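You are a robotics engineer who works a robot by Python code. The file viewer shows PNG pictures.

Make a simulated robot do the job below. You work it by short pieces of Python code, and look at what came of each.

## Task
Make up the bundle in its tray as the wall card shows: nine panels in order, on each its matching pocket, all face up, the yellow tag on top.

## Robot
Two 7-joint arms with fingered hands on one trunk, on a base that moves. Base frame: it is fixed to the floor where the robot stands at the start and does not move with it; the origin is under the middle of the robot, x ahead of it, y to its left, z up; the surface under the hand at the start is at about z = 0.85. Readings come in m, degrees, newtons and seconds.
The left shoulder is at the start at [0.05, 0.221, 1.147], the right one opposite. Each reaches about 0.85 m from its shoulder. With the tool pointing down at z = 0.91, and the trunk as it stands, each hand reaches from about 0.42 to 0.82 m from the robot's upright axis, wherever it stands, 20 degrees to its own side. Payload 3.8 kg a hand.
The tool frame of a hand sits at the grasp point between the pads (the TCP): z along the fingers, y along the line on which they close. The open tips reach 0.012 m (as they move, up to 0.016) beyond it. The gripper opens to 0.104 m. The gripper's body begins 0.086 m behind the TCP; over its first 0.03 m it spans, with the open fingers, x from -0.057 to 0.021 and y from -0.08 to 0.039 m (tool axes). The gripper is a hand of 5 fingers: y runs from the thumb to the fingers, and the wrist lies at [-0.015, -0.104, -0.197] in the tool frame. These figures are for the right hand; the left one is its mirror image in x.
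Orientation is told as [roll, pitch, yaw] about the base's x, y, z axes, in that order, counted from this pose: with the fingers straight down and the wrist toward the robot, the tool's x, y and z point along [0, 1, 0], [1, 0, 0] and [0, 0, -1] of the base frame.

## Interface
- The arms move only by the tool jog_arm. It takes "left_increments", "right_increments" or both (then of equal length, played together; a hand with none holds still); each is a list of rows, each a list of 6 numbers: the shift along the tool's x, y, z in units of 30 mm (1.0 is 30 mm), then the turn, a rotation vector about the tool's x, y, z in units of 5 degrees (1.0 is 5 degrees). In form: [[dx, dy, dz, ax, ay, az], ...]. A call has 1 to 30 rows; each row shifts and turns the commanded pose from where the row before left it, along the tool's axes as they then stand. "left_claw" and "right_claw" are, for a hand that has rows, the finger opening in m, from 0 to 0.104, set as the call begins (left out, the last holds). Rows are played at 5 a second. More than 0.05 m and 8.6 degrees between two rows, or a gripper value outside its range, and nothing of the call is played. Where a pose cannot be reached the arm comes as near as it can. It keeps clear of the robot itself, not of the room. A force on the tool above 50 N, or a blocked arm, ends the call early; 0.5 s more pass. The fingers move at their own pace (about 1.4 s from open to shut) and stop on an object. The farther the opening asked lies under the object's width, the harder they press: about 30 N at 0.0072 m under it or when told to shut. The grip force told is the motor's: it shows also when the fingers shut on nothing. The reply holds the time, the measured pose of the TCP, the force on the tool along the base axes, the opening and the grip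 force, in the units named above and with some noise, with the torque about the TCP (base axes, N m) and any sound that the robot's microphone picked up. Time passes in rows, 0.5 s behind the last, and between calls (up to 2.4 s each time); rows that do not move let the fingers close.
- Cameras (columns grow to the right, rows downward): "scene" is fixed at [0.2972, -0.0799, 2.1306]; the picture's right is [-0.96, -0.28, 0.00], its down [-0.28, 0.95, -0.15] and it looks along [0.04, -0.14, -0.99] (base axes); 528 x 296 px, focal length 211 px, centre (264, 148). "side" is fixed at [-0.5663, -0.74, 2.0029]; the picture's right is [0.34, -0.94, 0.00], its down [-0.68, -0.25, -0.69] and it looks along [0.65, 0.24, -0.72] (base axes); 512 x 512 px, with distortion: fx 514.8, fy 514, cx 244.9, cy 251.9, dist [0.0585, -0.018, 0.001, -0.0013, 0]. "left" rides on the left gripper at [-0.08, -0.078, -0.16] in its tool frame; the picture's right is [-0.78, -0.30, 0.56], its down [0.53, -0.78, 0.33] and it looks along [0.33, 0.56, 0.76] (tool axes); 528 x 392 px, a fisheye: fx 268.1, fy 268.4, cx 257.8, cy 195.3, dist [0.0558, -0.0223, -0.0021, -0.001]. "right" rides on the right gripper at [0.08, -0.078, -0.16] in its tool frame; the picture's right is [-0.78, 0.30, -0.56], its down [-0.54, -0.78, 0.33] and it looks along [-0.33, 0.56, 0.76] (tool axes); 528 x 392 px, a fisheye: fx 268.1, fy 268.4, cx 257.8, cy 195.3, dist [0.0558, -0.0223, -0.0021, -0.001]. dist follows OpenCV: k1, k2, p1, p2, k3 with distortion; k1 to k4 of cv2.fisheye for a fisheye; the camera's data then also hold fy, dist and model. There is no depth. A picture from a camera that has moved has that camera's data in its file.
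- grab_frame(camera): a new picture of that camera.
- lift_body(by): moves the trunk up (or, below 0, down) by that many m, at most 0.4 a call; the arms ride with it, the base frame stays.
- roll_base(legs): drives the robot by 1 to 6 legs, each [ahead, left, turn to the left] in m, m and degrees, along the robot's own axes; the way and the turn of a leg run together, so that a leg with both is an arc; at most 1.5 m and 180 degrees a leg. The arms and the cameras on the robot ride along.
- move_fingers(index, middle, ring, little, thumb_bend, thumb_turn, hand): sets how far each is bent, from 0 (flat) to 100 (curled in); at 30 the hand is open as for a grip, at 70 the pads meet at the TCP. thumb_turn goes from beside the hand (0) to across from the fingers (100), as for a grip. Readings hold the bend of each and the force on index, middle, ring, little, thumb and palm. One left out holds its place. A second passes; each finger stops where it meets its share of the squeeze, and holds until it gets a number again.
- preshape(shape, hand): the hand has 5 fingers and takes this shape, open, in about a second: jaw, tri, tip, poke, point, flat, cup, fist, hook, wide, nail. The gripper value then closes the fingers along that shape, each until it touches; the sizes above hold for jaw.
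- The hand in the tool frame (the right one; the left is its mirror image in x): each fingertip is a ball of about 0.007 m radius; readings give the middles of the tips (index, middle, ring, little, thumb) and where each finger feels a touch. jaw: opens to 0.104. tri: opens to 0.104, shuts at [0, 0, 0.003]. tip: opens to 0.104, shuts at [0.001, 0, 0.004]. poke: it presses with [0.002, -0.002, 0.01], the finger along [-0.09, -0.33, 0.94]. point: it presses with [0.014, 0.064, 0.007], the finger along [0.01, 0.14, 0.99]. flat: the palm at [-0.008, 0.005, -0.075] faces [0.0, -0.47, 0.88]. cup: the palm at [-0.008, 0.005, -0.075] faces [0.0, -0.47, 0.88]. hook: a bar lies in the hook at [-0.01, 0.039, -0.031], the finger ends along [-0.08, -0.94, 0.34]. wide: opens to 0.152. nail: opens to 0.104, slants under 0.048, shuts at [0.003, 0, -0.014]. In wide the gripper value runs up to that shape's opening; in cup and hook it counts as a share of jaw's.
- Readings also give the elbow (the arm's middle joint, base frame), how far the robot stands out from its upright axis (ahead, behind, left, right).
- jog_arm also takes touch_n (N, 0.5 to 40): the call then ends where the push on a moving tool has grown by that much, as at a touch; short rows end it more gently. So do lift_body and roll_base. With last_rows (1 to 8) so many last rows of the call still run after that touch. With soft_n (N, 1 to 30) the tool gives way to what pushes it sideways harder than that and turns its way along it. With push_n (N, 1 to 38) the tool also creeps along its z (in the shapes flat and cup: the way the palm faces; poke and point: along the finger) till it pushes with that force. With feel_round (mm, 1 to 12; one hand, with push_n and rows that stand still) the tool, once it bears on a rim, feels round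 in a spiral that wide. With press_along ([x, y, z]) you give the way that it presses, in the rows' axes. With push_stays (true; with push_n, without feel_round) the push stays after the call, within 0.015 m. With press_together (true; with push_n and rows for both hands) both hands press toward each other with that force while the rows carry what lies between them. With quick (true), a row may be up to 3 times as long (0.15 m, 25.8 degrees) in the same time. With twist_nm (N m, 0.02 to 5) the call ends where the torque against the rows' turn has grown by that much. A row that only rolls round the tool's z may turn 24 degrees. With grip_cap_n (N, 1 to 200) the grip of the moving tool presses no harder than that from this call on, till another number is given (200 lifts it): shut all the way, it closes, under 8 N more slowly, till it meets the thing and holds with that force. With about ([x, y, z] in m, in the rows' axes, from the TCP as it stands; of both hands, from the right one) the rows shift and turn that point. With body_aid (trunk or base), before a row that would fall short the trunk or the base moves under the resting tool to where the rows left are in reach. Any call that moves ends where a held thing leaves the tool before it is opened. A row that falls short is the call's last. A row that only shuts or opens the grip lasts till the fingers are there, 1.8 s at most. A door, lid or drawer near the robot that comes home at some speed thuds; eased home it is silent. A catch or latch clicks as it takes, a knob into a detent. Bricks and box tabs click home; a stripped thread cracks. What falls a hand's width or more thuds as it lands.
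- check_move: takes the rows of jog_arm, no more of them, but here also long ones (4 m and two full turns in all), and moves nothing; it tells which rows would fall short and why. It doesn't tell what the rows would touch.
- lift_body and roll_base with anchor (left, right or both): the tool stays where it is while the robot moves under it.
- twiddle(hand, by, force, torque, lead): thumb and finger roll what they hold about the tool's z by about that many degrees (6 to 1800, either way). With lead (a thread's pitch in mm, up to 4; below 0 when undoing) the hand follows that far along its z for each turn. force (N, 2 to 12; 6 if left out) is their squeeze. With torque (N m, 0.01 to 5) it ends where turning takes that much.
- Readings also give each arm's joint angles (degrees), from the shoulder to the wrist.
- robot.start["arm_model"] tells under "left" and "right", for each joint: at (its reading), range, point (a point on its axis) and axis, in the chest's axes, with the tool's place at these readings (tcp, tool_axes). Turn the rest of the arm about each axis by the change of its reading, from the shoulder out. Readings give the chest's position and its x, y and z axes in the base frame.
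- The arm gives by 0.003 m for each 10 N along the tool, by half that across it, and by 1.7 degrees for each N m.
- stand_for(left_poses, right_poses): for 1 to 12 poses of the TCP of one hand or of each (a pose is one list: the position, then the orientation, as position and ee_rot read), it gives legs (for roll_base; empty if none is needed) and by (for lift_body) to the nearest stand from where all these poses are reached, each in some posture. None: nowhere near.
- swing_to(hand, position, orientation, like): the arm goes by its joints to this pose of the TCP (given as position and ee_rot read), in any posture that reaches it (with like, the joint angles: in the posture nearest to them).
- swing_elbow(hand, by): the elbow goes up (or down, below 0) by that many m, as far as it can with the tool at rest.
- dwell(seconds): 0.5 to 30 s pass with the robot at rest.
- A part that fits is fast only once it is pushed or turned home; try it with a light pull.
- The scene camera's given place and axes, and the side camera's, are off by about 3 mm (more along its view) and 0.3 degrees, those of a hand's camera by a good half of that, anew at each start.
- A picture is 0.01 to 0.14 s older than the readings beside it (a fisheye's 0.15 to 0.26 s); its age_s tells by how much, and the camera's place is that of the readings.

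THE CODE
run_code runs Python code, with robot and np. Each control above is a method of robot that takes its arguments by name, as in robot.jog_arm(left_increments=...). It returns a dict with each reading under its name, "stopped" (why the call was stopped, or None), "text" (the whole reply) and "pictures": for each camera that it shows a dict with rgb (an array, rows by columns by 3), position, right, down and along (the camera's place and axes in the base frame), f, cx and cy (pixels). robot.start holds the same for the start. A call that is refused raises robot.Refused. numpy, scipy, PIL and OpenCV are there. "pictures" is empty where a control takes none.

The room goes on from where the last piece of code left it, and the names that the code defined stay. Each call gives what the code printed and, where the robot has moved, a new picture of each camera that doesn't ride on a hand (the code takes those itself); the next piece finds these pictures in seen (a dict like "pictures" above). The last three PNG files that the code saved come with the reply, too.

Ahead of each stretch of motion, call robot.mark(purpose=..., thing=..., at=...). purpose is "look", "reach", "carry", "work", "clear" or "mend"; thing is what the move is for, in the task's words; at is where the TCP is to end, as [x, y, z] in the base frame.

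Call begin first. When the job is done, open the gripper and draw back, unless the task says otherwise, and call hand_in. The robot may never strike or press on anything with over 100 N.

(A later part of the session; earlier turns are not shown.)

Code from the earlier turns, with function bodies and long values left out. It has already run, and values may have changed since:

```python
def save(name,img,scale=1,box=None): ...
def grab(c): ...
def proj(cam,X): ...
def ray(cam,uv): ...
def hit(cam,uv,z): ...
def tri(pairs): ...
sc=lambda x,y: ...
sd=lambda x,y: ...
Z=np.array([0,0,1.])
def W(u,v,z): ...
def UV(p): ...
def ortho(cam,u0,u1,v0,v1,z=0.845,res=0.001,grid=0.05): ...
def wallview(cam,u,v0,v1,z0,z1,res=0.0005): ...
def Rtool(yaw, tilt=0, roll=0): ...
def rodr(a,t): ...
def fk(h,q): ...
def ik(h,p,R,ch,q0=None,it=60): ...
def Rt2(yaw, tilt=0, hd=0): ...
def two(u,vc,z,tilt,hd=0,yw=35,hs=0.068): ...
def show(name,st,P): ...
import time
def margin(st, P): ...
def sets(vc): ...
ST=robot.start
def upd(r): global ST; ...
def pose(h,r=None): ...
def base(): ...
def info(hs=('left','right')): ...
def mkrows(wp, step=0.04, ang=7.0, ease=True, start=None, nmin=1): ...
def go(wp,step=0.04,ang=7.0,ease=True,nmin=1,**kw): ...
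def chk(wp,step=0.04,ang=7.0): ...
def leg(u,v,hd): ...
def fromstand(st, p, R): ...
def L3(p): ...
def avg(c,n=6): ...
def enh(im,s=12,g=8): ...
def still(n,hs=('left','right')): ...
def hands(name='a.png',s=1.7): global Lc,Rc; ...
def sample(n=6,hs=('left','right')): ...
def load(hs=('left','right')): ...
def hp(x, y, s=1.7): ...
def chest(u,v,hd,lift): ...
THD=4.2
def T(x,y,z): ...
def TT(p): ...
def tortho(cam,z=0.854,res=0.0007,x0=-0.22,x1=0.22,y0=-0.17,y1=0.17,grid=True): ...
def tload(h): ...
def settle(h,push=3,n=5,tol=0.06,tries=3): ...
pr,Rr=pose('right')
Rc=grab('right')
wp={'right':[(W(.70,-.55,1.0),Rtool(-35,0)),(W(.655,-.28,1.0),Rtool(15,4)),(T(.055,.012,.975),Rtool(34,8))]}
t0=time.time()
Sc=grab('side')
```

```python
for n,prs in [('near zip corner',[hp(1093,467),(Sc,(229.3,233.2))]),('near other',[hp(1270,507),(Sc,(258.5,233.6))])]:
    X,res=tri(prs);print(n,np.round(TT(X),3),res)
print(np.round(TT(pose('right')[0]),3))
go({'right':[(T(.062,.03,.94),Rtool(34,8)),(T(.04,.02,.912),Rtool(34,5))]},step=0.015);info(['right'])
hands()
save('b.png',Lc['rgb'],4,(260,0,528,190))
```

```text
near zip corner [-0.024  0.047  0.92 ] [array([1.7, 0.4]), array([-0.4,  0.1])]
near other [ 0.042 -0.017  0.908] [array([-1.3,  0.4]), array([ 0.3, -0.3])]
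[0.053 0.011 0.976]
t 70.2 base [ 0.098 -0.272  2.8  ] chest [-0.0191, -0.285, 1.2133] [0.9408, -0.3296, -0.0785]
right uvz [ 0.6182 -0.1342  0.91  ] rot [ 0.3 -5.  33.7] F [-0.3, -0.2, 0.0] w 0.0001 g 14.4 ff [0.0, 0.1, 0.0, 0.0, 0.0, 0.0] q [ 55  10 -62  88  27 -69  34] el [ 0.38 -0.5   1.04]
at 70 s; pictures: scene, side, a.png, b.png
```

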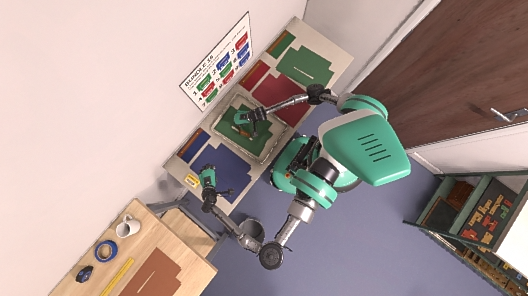

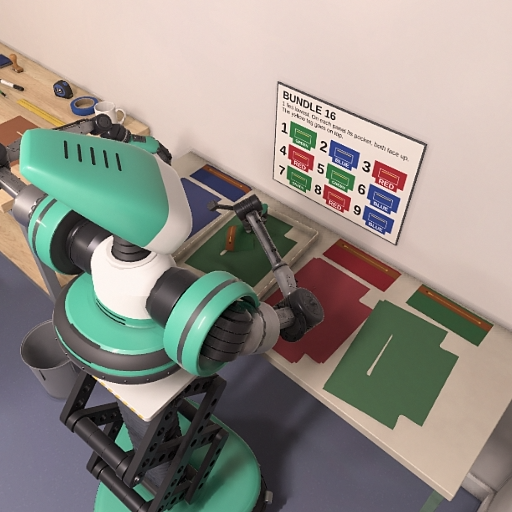

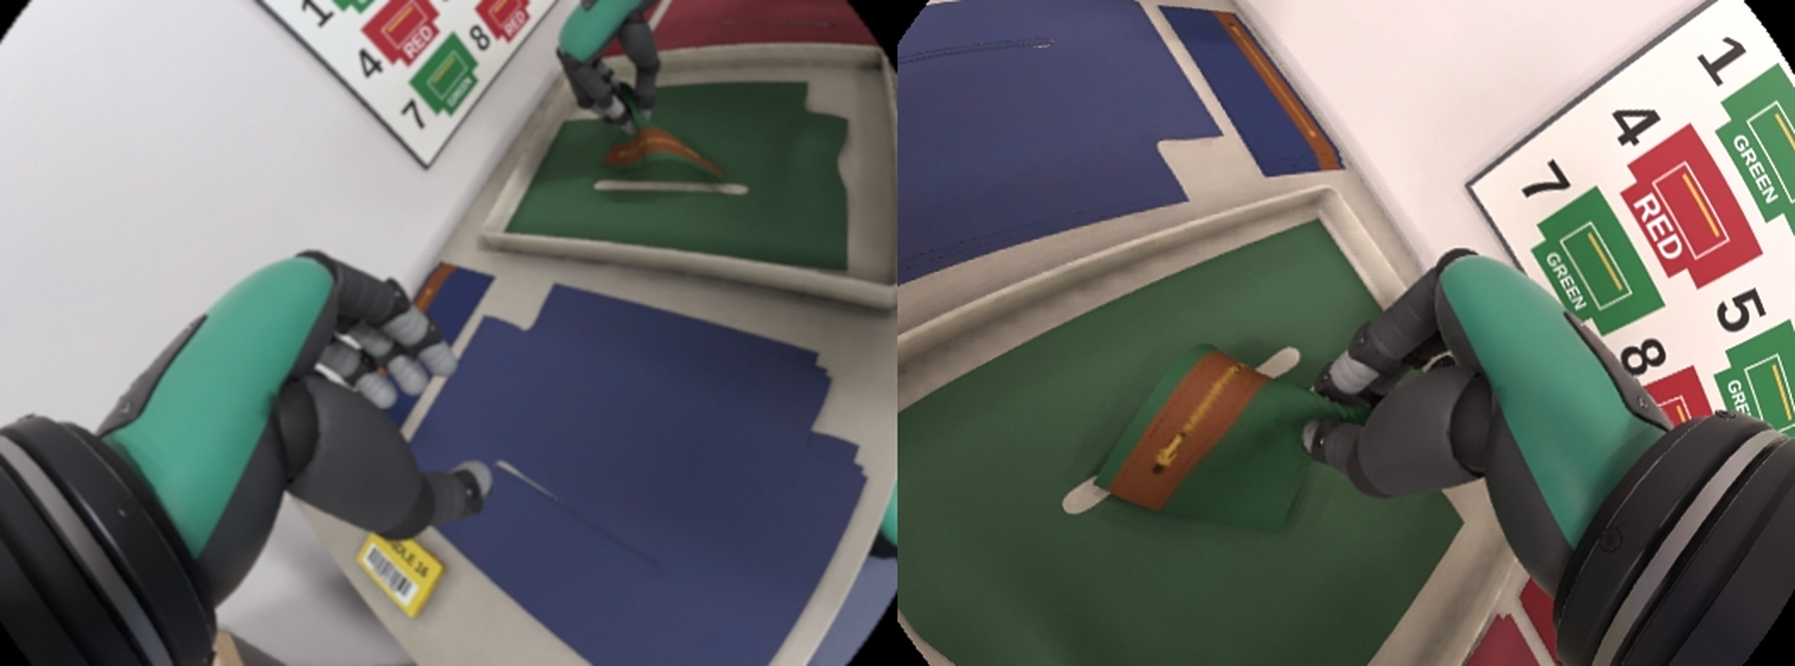

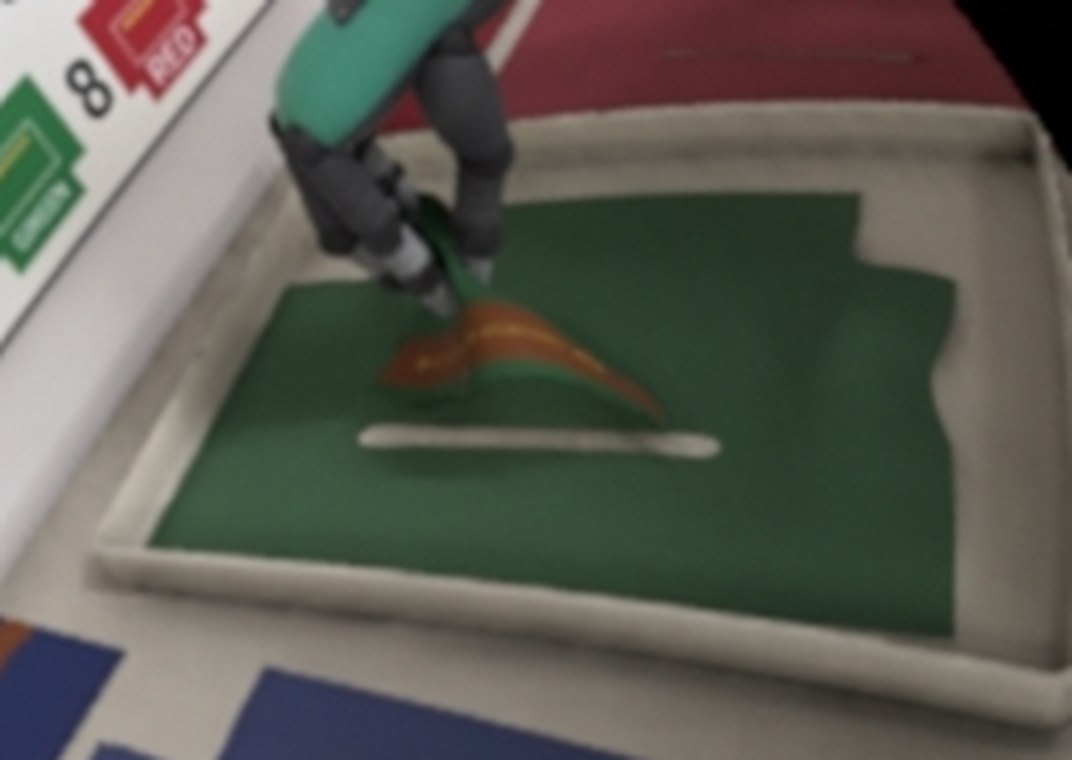

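```python
go({'right':[(T(.025,.013,.876),Rtool(34,0))]},step=0.015);info(['right'])
robot.mark(purpose='clear',thing='green pocket',at=L3(T(.02,-.03,.97)))
upd(robot.jog_arm(**still(1,['right']),right_claw=0.09));info(['right'])
go({'right':[(T(.025,.013,.91),Rtool(34,0)),(T(.01,-.06,.98),Rtool(28,3))]},step=0.03);info(['right'])
hands()
save('b.png',np.hstack([tortho(c) for c in (Lc,Rc,grab('scene'))]))
```

```text
t 71.5 base [ 0.098 -0.272  2.8  ] chest [-0.0189, -0.2848, 1.2133] [0.9408, -0.3297, -0.0786]
right uvz [ 0.604  -0.1421  0.8776] rot [-0.1  0.1 34.1] F [-0.6, -0.6, 0.5] w 0.0001 g 13.9 ff [0.1, 0.0, 0.1, 0.0, 0.0, 0.1] q [ 54   9 -64  86  28 -70  33] el [ 0.37 -0.5   1.03]
t 72.7 base [ 0.098 -0.272  2.8  ] chest [-0.019, -0.2849, 1.2133] [0.9408, -0.3297, -0.0785]
right uvz [ 0.6042 -0.1422  0.878 ] rot [-0.1  0.  34.1] F [-0.4, -0.4, 0.3] w 0.0883 g 0.1 ff [0.0, 0.1, 0.0, 0.1, 0.1, 0.1] q [ 54   9 -64  86  28 -70  33] el [ 0.37 -0.5   1.03]
t 74.5 base [ 0.098 -0.272  2.8  ] chest [-0.0193, -0.285, 1.2138] [0.9409, -0.3296, -0.078]
right uvz [ 0.5942 -0.217   0.9786] rot [ 0.2 -2.6 28.1] F [-0.2, -0.1, -0.2] w 0.0883 g 0.2 ff [0.1, 0.0, 0.0, 0.1, 0.0, 0.0] q [ 56  21 -55 107  32 -84  38] el [ 0.38 -0.56  1.05]
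at 75 s; pictures: scene, side, a.png, b.png
```

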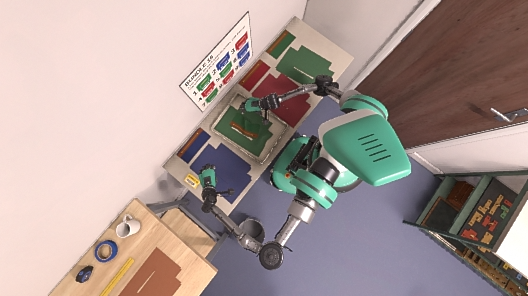

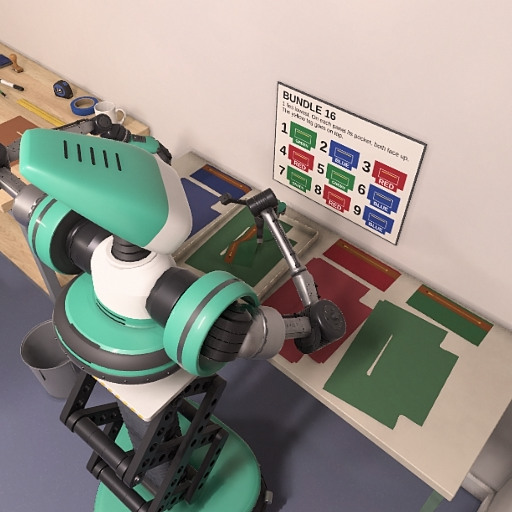

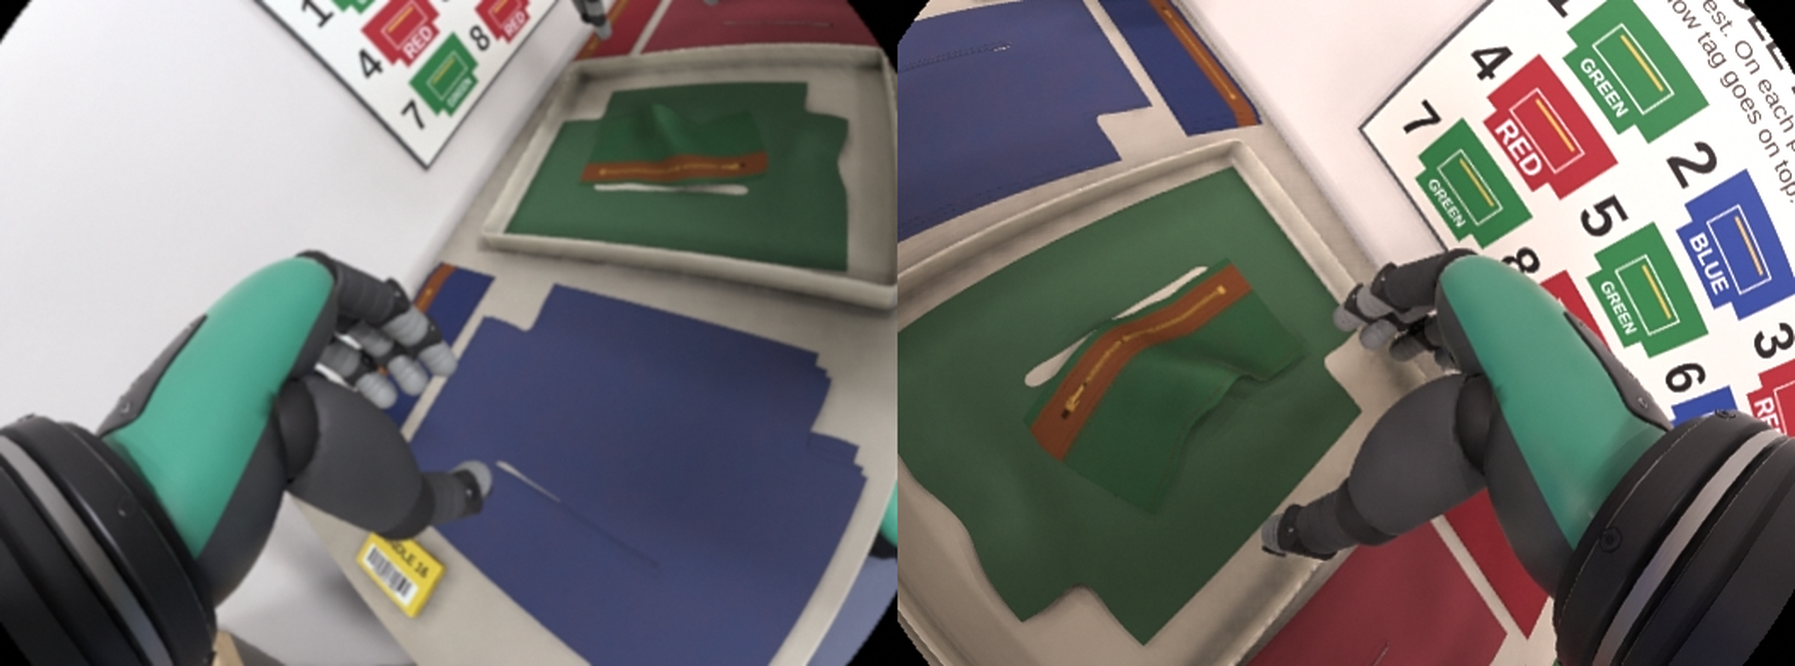

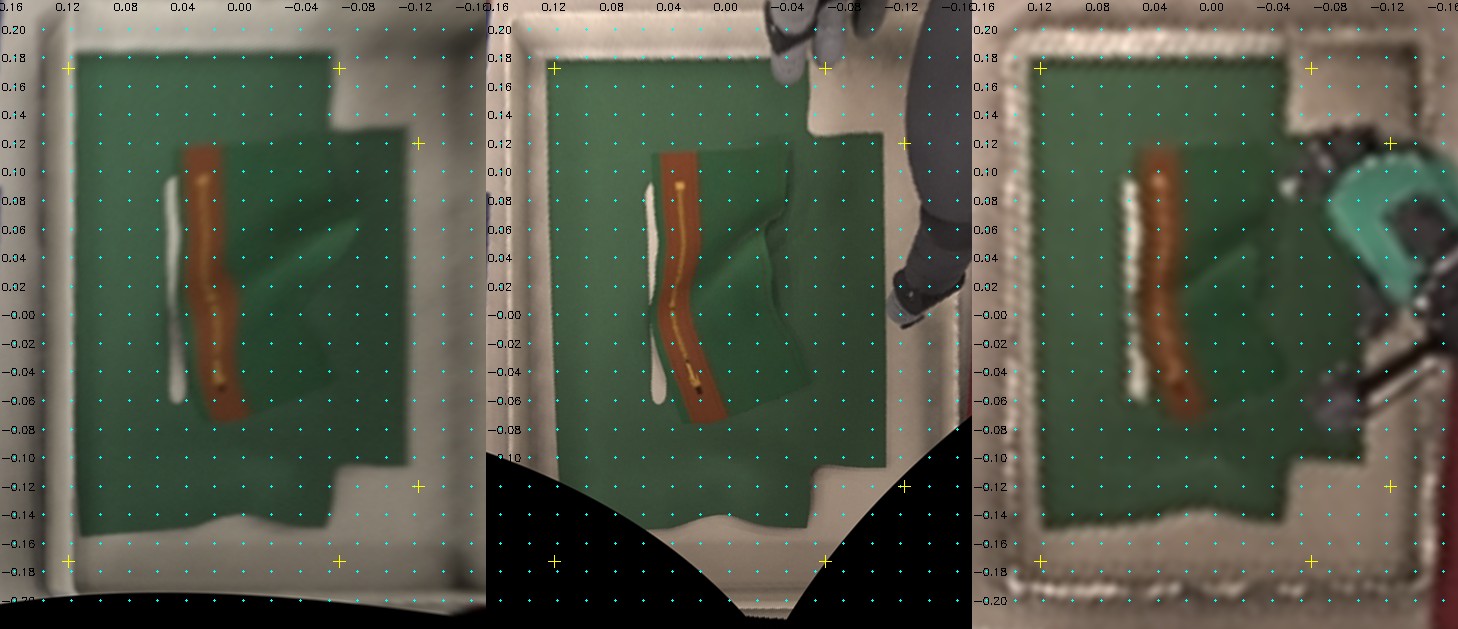

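```python
robot.mark(purpose='mend',thing='green pocket',at=L3(T(.035,-.012,.864)))
go({'right':[(T(.033,-.014,.91),Rtool(25,0.5)),(T(.035,-.012,.872),Rtool(25,0.5))]},step=0.025,right_claw=0.05);info(['right'])
settle('right',push=2.5,n=6,tol=0.04,tries=2)
hands('b.png')
upd(robot.jog_arm(**still(5,['right']),right_claw=0.104,push_n=2.5));info(['right']);load(['right'])
hands()
```

```text
t 76.4 base [ 0.098 -0.272  2.8  ] chest [-0.0191, -0.2849, 1.2133] [0.9408, -0.3296, -0.0785]
right uvz [ 0.6154 -0.1647  0.8726] rot [-0.1 -0.9 25.2] F [-0.4, 0.2, -0.2] w 0.0497 g 0.1 ff [0.1, 0.1, 0.0, 0.0, 0.1, 0.1] q [ 52  11 -63  88  23 -72  42] el [ 0.37 -0.51  1.03]
  settle F 2.2 tx 0.071 z 0.8660 [-0.1, -0.9, 3.0]
  settle F 3.8 tx 0.149 z 0.8664 [-0.2, -0.5, 2.9]
  settle F 2.5 tx 0.011 z 0.8656 [-0.2, -0.3, 2.8]
t 86.2 base [ 0.098 -0.272  2.8  ] chest [-0.0195, -0.2849, 1.2133] [0.9409, -0.3296, -0.0782]
right uvz [ 0.6162 -0.1633  0.8674] rot [-0.4 -0.6 24.9] F [-0.1, -0.4, 2.2] w 0.0971 g 0.0 ff [0.0, 0.0, 0.1, 0.1, 0.0, 0.1] q [ 52  11 -64  87  22 -72  41] el [ 0.37 -0.51  1.02]
right Ftool [-0.28 -0.76 -2.74] Ttool [-0.208 -0.05   0.021] load y 0.076 tips [[0.0057, 0.0579, 0.0028], [-0.0106, 0.0595, 0.0036]] [0.0, -0.0592, 0.0011]
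at 87 s; pictures: scene, side, b.png, a.png
```

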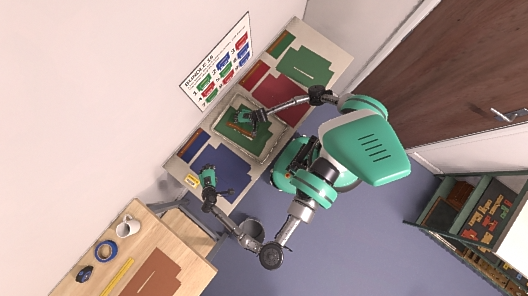

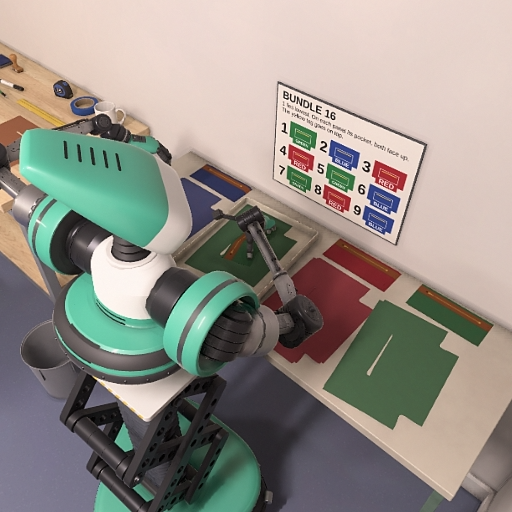

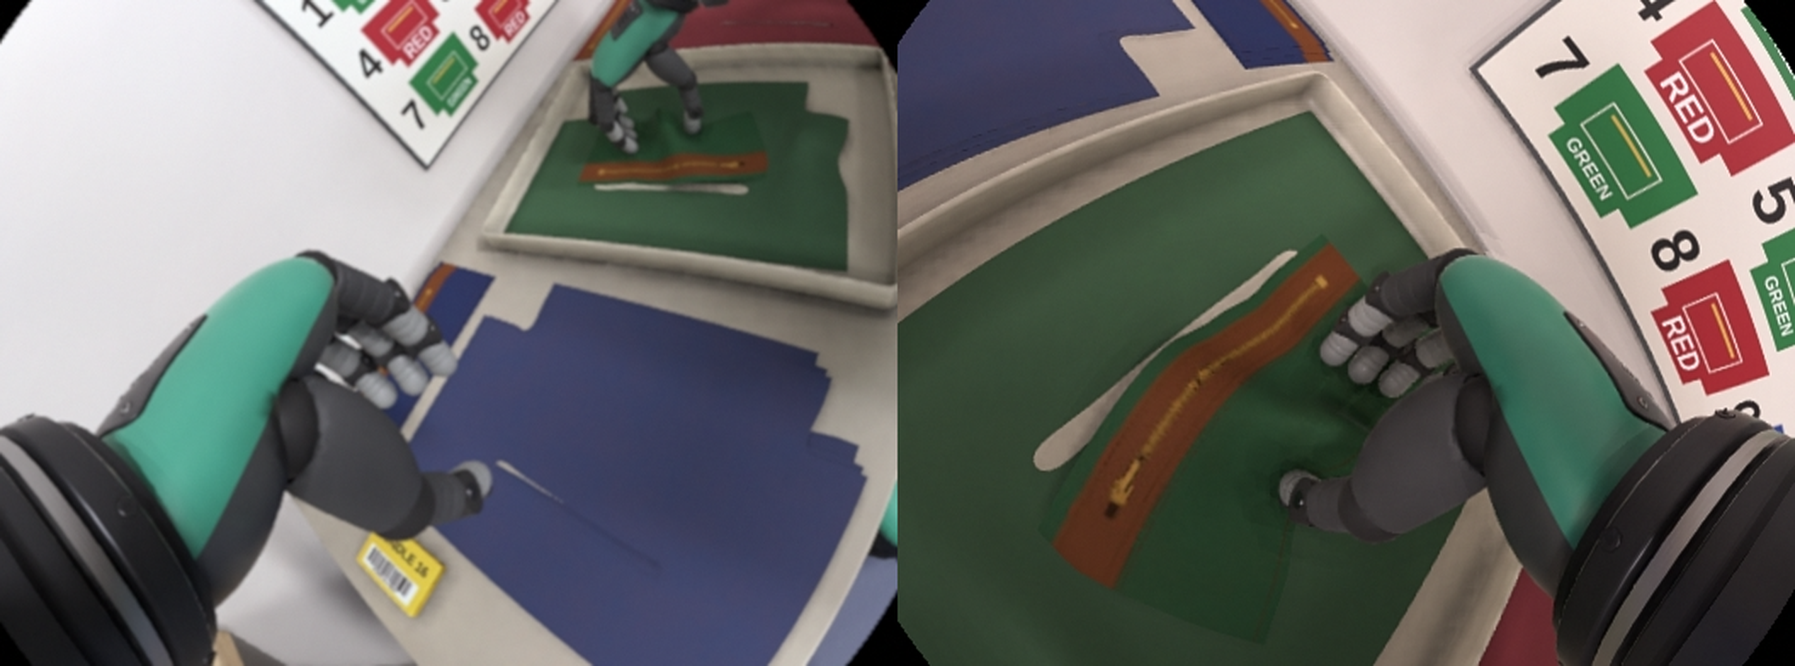

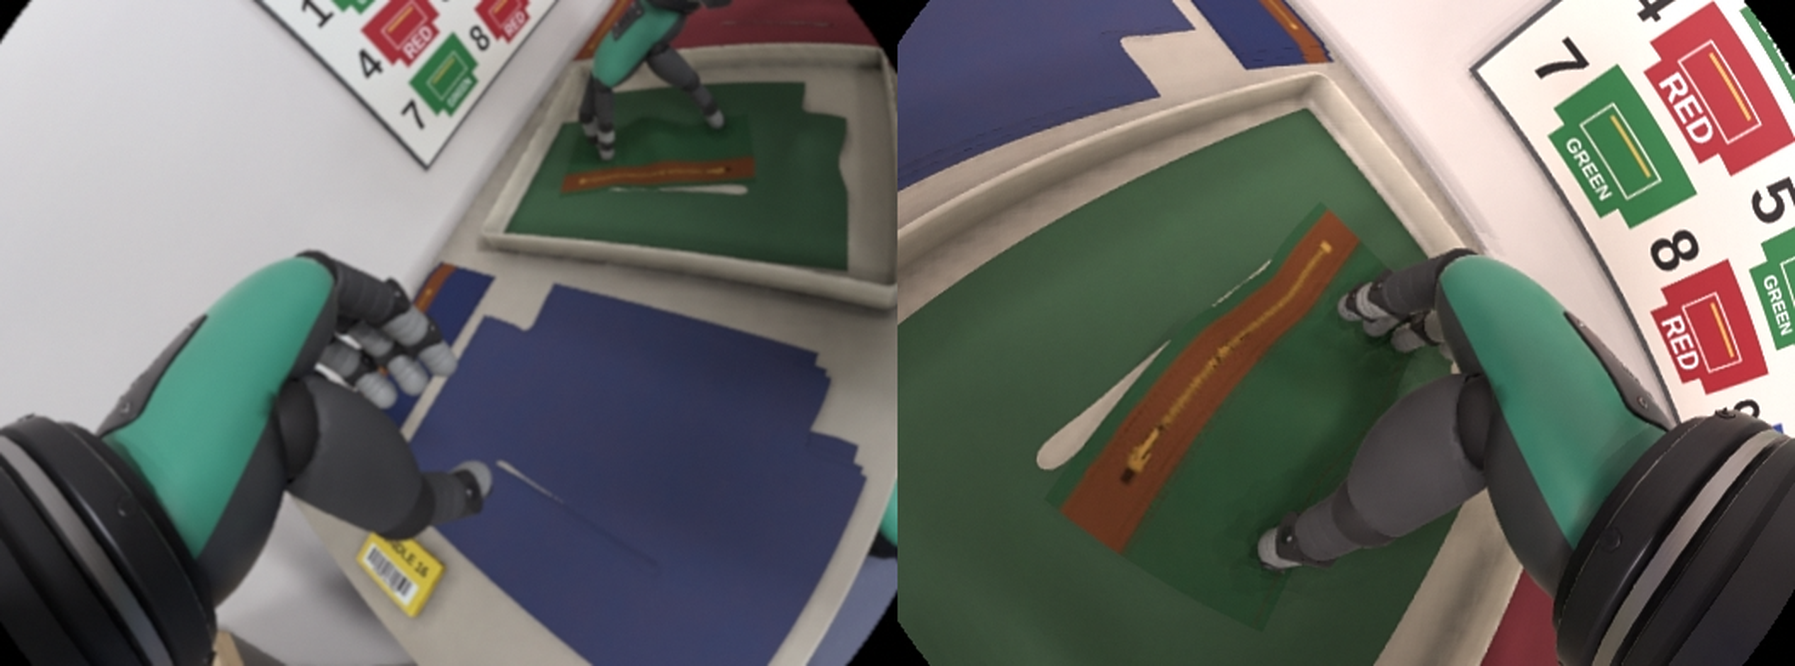

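```python
pr,Rr=pose('right');pl,Rl=pose('left')
restR=(W(.53,-.46,1.02),Rtool(35,10))
hvL=(W(.44,.165,.90),Rtool(0,0.3))
wp={'right':[(pr+0.03*Z,Rr),(W(.58,-.28,.99),Rtool(30,6)),restR],'left':[(W(.52,.17,1.01),Rtool(-31,9)),(W(.47,.166,.95),Rtool(-14,4)),hvL]}
r=chk({'right':wp['right']+[restR],'left':wp['left']+[(W(.44,.165,.86),Rtool(0,0.3))]})
if 'every row is in reach' in r['text']:
    robot.mark(purpose='reach',thing='blue panel',at=L3(hvL[0]))
    go(wp,left_claw=0.085);info()
    hands()
    save('b.png',np.hstack([tortho(Rc),tortho(grab('scene'))]))
    save('c.png',ortho(Lc,0.33,0.75,-0.02,0.31,z=0.852,res=0.0005,grid=0.02))
```

```text
every row is in reach
left fingertips at the last pose, as now bent (base frame): [[0.492, -0.029, 0.857], [0.499, -0.013, 0.857], [0.506, 0.002, 0.861], [0.512, 0.016, 0.873], [0.444, -0.003, 0.857]]
right fingertips at the last pose, as now bent (base frame): [[0.372, -0.61, 1.025], [0.377, -0.626, 1.024], [0.381, -0.642, 1.028], [0.379, -0.659, 1.047], [0.261, -0.641, 1.008]]
t 91.5 base [ 0.098 -0.272  2.8  ] chest [-0.0195, -0.2848, 1.2161] [0.941, -0.3296, -0.0773]
left uvz [0.4397 0.1664 0.9012] rot [ 0.1 -0.7  0. ] F [0.1, -0.7, 0.0] w 0.0852 g 0.0 ff [0.0, 0.1, 0.0, 0.0, 0.0, 0.0] q [ 27 114 -58 126  54 -18  48] el [0.08 0.23 1.3 ]
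right uvz [ 0.5309 -0.4615  1.0188] rot [ 0.2 -9.7 35. ] F [0.2, 0.0, -0.8] w 0.0971 g 0.1 ff [0.0, 0.1, 0.0, 0.0, 0.0, 0.1] q [ 26  87 -24 135  73 -45  19] el [ 0.19 -0.78  1.2 ]
at 93 s; pictures: scene, side, a.png, b.png, c.png
```

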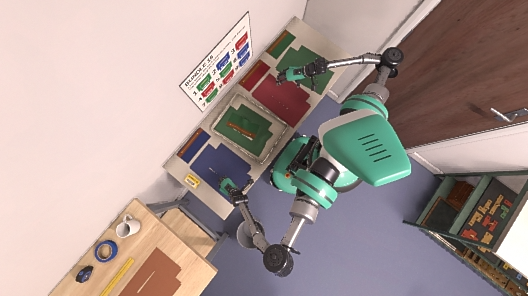

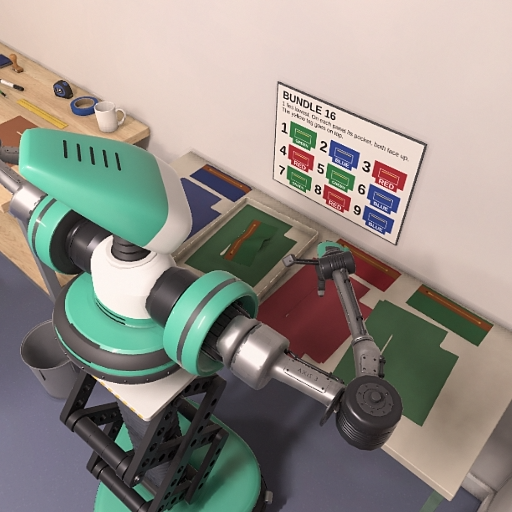

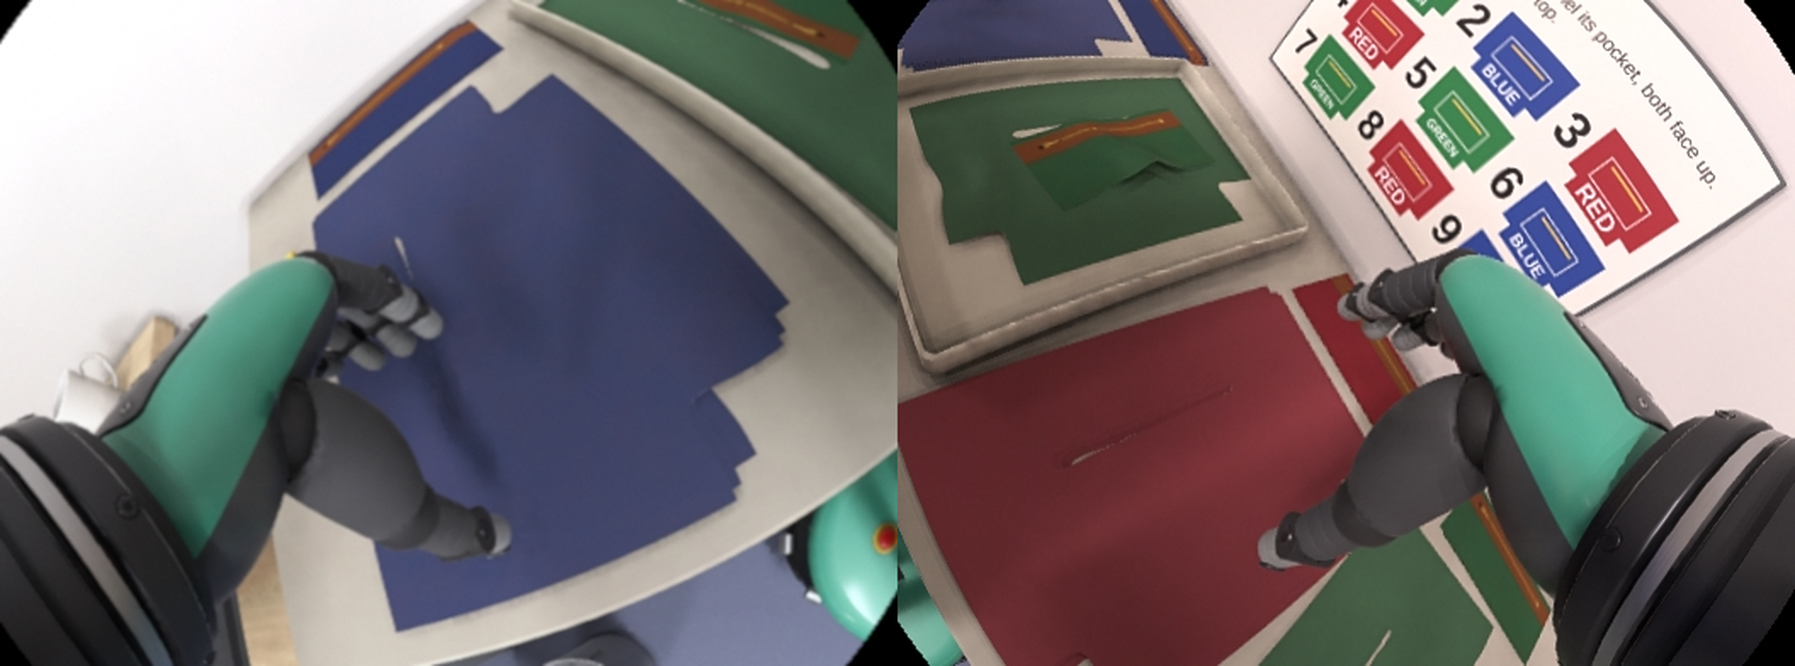

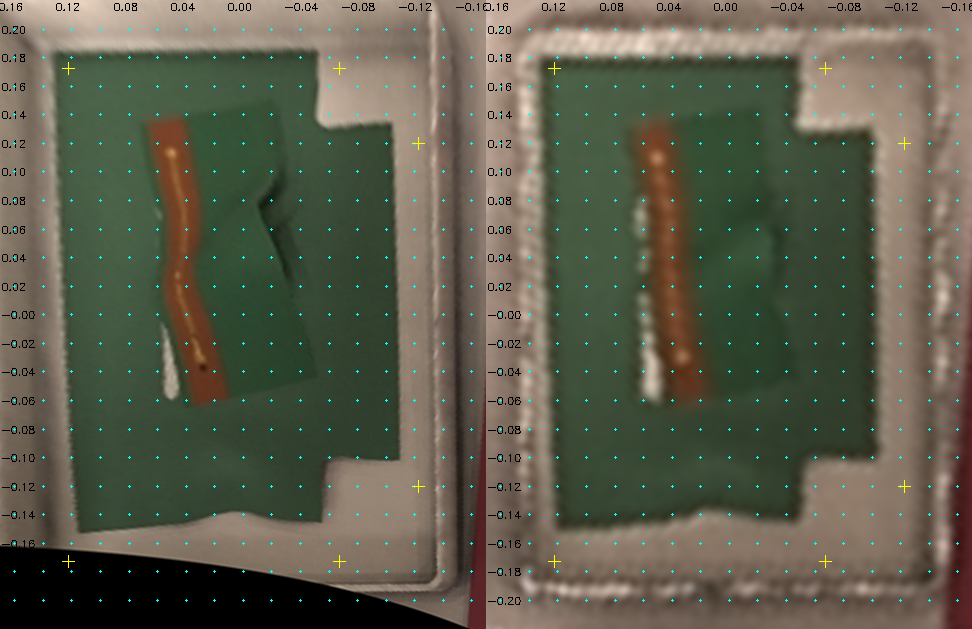

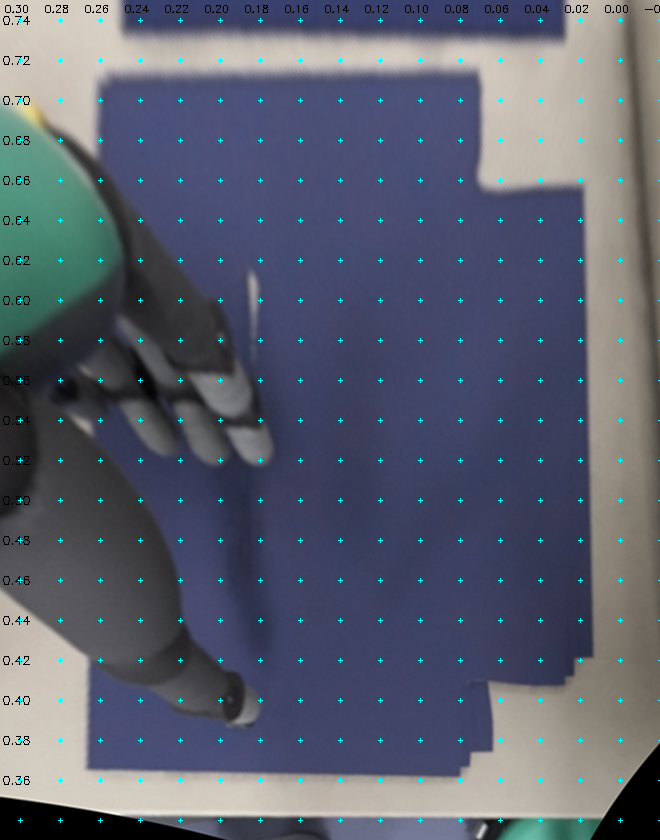

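```python
def laypath(y0=0.009,yw=THD,dz=0.0,xe=-0.098):
    return [(T(.128,y0,1.135+dz),Rtool(yw,20)),(T(.088,y0,1.075+dz),Rtool(yw,17)),(T(0.005,y0,1.0+dz),Rtool(yw,12)),(T(-.058,y0,.93+dz),Rtool(yw,5))]
def uppath(p,hd):
    c,s=np.cos(np.radians(hd)),np.sin(np.radians(hd));u,v,_=UV(p)
    return [(W(u+c*d,v+s*d,z),Rtool(hd,t)) for d,z,t in ((.062,1.0,10),(.137,1.09,17),(.195,1.17,20))]
pk=(W(.435,.153,.8665),Rtool(0,0.3))
r=chk({'left':[pk,(pk[0]+.05*Z,pk[1])]+uppath(pk[0],0)},0.04)
r=chk({'left':uppath(pk[0],0)+[(T(.125,.009,1.18),Rtool(THD,20))]+laypath()+[(T(-.098,.009,.875),Rtool(THD))]},0.06)
go({'left':[pk]},step=0.015);info(['left'])
settle('left');info(['left'])
```

```text
every row is in reach
left fingertips at the last pose, as now bent (base frame): [[0.685, -0.121, 1.181], [0.692, -0.105, 1.181], [0.697, -0.089, 1.185], [0.697, -0.074, 1.199], [0.599, -0.08, 1.148]]
every row is in reach
left fingertips at the last pose, as now bent (base frame): [[0.432, -0.348, 0.87], [0.438, -0.332, 0.87], [0.443, -0.316, 0.874], [0.447, -0.302, 0.889], [0.338, -0.311, 0.872]]
t 96.5 base [ 0.098 -0.272  2.8  ] chest [-0.0194, -0.2849, 1.2161] [0.9409, -0.3297, -0.0774]
left uvz [0.4354 0.1514 0.8654] rot [-0.2 -0.2 -0.1] F [0.8, 0.3, 0.1] w 0.0852 g 0.1 ff [0.0, 0.1, 0.1, 0.0, 0.0, 0.0] q [ 32 108 -66 126  40 -20  57] el [0.08 0.24 1.27]
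  settle F 2.4 tx -0.056 z 0.8629 [-0.1, -0.3, -22.3]
t 97.9 base [ 0.098 -0.272  2.8  ] chest [-0.0199, -0.2851, 1.2161] [0.941, -0.3296, -0.077]
left uvz [0.4344 0.1517 0.8629] rot [-0.1 -0.3 -0.1] F [-0.7, 0.4, 2.4] w 0.0847 g 0.0 ff [0.0, 0.0, 0.0, 0.1, 0.0, 0.0] q [ 32 107 -66 125  39 -20  58] el [0.09 0.24 1.27]
at 98 s; pictures: scene, side
```

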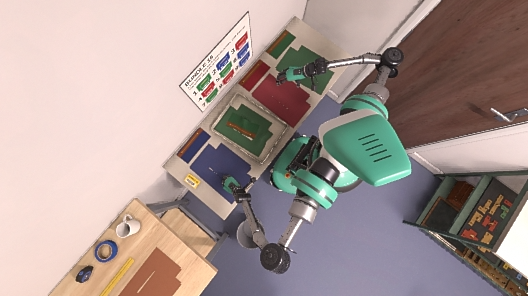

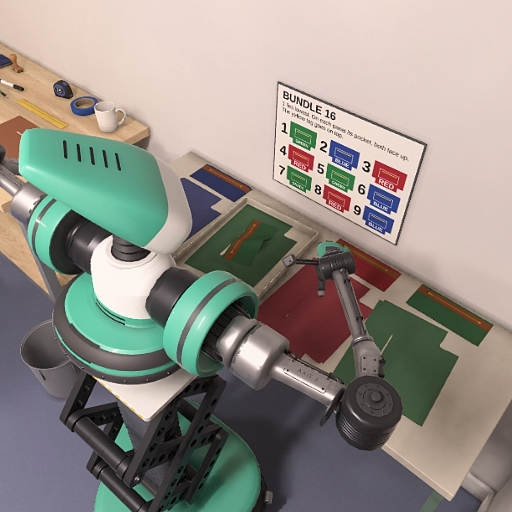

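```python
def pinch(h,push=3,cap=14,n=8):
    upd(robot.jog_arm(**still(1,[h]),**{h+'_claw':0.0},push_n=push,grip_cap_n=cap));print('  t',ST['t'],'w',ST[h+'_gripper_width'],'load',np.round(tload(h),3))
    for k in range(3):
        if ST[h+'_grasp_force']>0.8*cap and ST[h+'_gripper_width']<0.012: break
        upd(robot.jog_arm(**still(n if k==0 else 3,[h])));print('  t',ST['t'],'w',ST[h+'_gripper_width'],'g',ST[h+'_grasp_force'],'load',np.round(tload(h),3))
robot.mark(purpose='work',thing='blue panel',at=L3(pose('left')[0]))
pinch('left');info(['left'])
hands();save('b.png',Lc['rgb'],2.5)
```

```text
t 98.8 w 0.0707 load [ 1.998 -0.106]
  t 101.0 w 0.0156 g 0.1 load [ 3.098 -0.058]
  t 102.3 w 0.0 g 14.4 load [ 4.402 -0.097]
t 102.3 base [ 0.098 -0.272  2.8  ] chest [-0.02, -0.2851, 1.2161] [0.941, -0.3296, -0.077]
left uvz [0.4352 0.15   0.8636] rot [-0.1  0.3 -0. ] F [0.3, 0.0, 4.4] w 0.0 g 14.4 ff [0.0, 0.1, 0.1, 0.0, 0.1, 0.0] q [ 31 107 -65 125  41 -21  57] el [0.09 0.24 1.27]
at 103 s; pictures: scene, side, a.png, b.png
```

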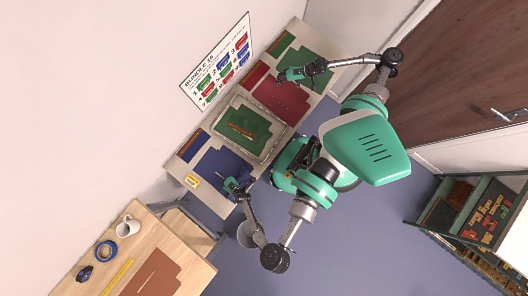

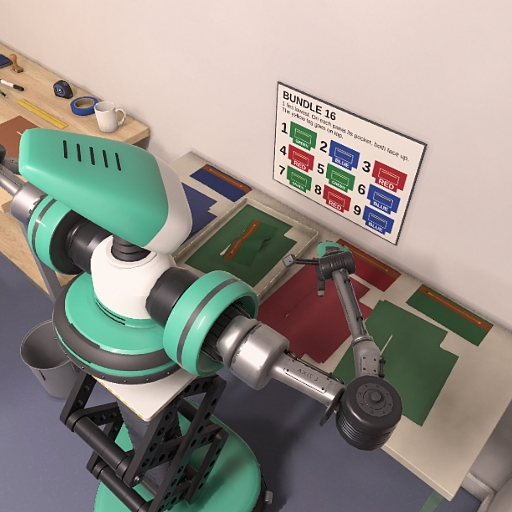

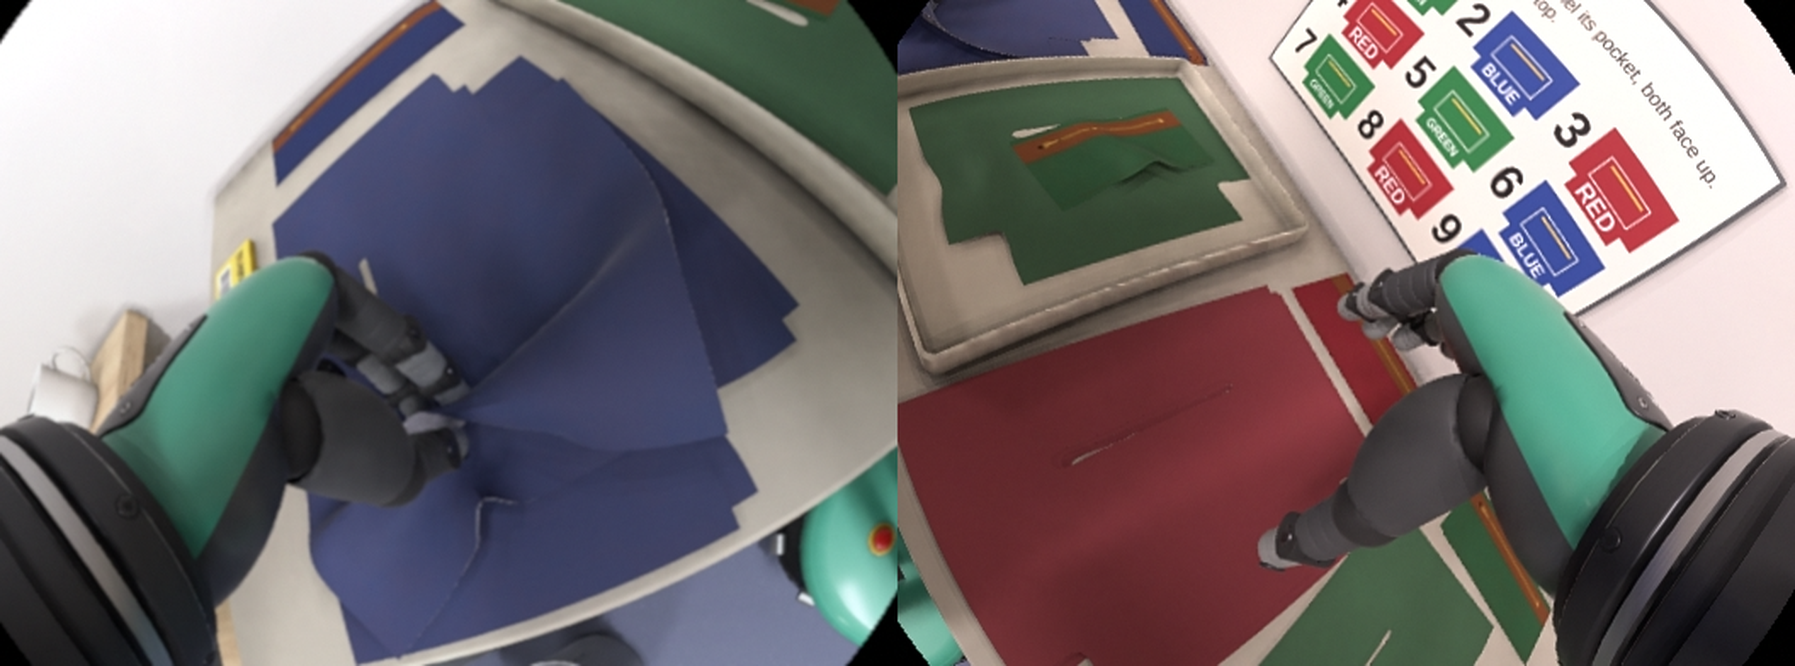

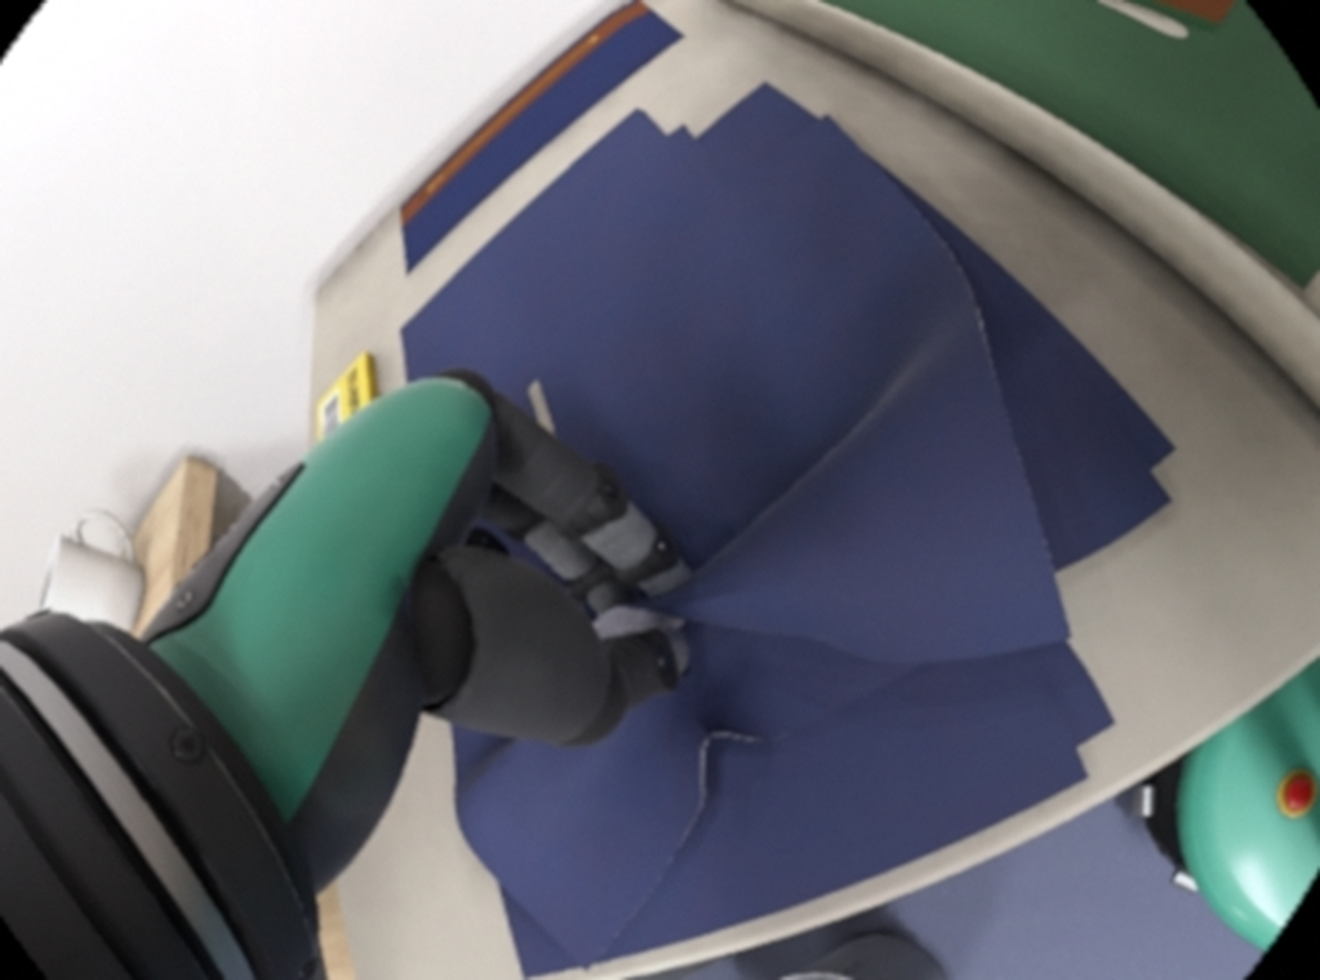

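```python
pl,Rl=pose('left')
robot.mark(purpose='carry',thing='blue panel',at=L3(T(-.098,.009,.875)))
go({'left':[(pl+.025*Z,Rl)]+uppath(pl,0)[:2]+[(W(.625,.145,1.165),Rtool(0,20))]},step=0.035);info(['left'])
hands('b.png')
```

```text
t 105.9 base [ 0.098 -0.272  2.8  ] chest [-0.0195, -0.2851, 1.2159] [0.9409, -0.3296, -0.0775]
left uvz [0.6237 0.1473 1.1637] rot [  0.1 -20.1  -0. ] F [-0.2, -0.8, -1.0] w 0.0 g 13.9 ff [0.0, 0.0, 0.0, 0.0, 0.0, 0.0] q [  2 107   9 108  84 -37  29] el [0.14 0.23 1.3 ]
at 106 s; pictures: scene, side, b.png
```

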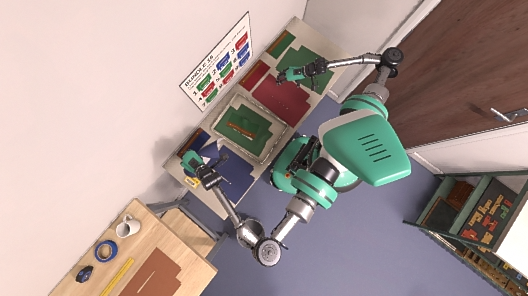

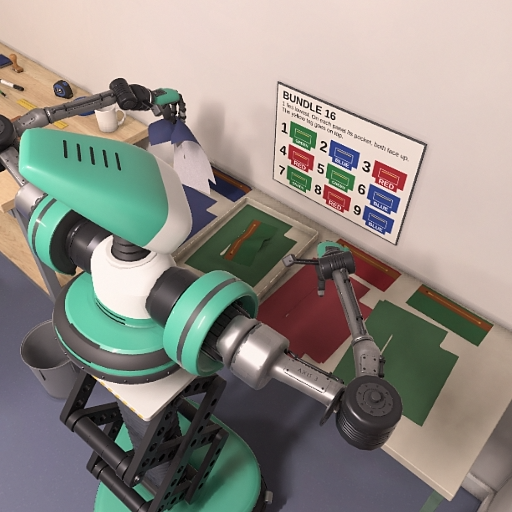

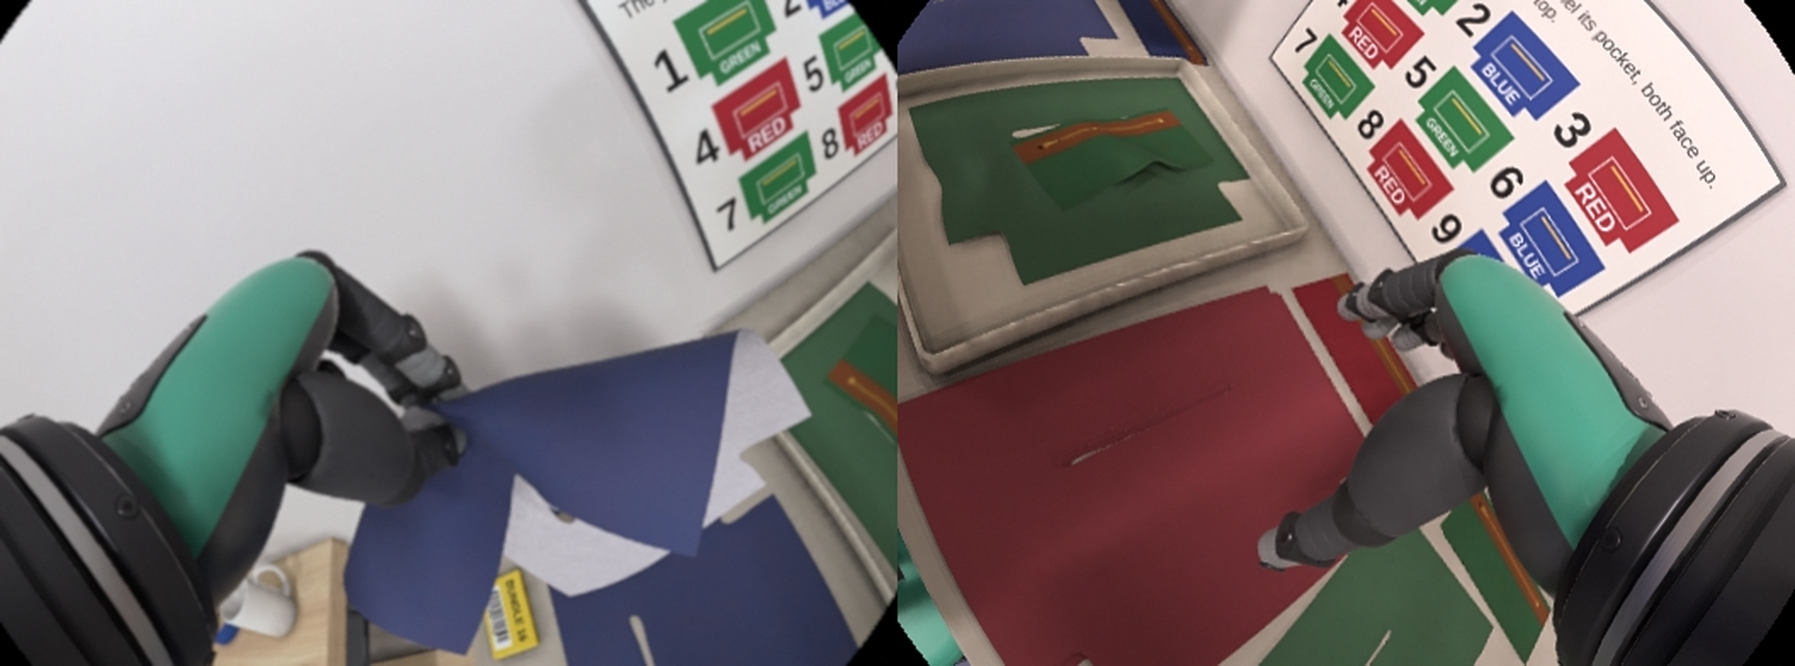

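```python
wp={'left':[(W(.655,.02,1.18),Rtool(2,20)),(T(.12,.009,1.175),Rtool(THD,20))]}
go(wp,step=0.035);info(['left'])
Sc=grab('side');hands()
save('b.png',Sc['rgb'],5,(170,80,350,270))
```

```text
t 111.7 base [ 0.098 -0.272  2.8  ] chest [-0.0196, -0.285, 1.2169] [0.941, -0.3297, -0.0765]
left uvz [ 0.6992 -0.1384  1.1765] rot [ -0.4 -20.1   4.5] F [-0.7, 0.5, -0.4] w 0.0 g 14.0 ff [0.0, 0.1, 0.0, 0.0, 0.0, 0.1] q [-46 145  60 102  64 -57  80] el [0.31 0.11 1.37]
at 112 s; pictures: scene, side, a.png, b.png
```

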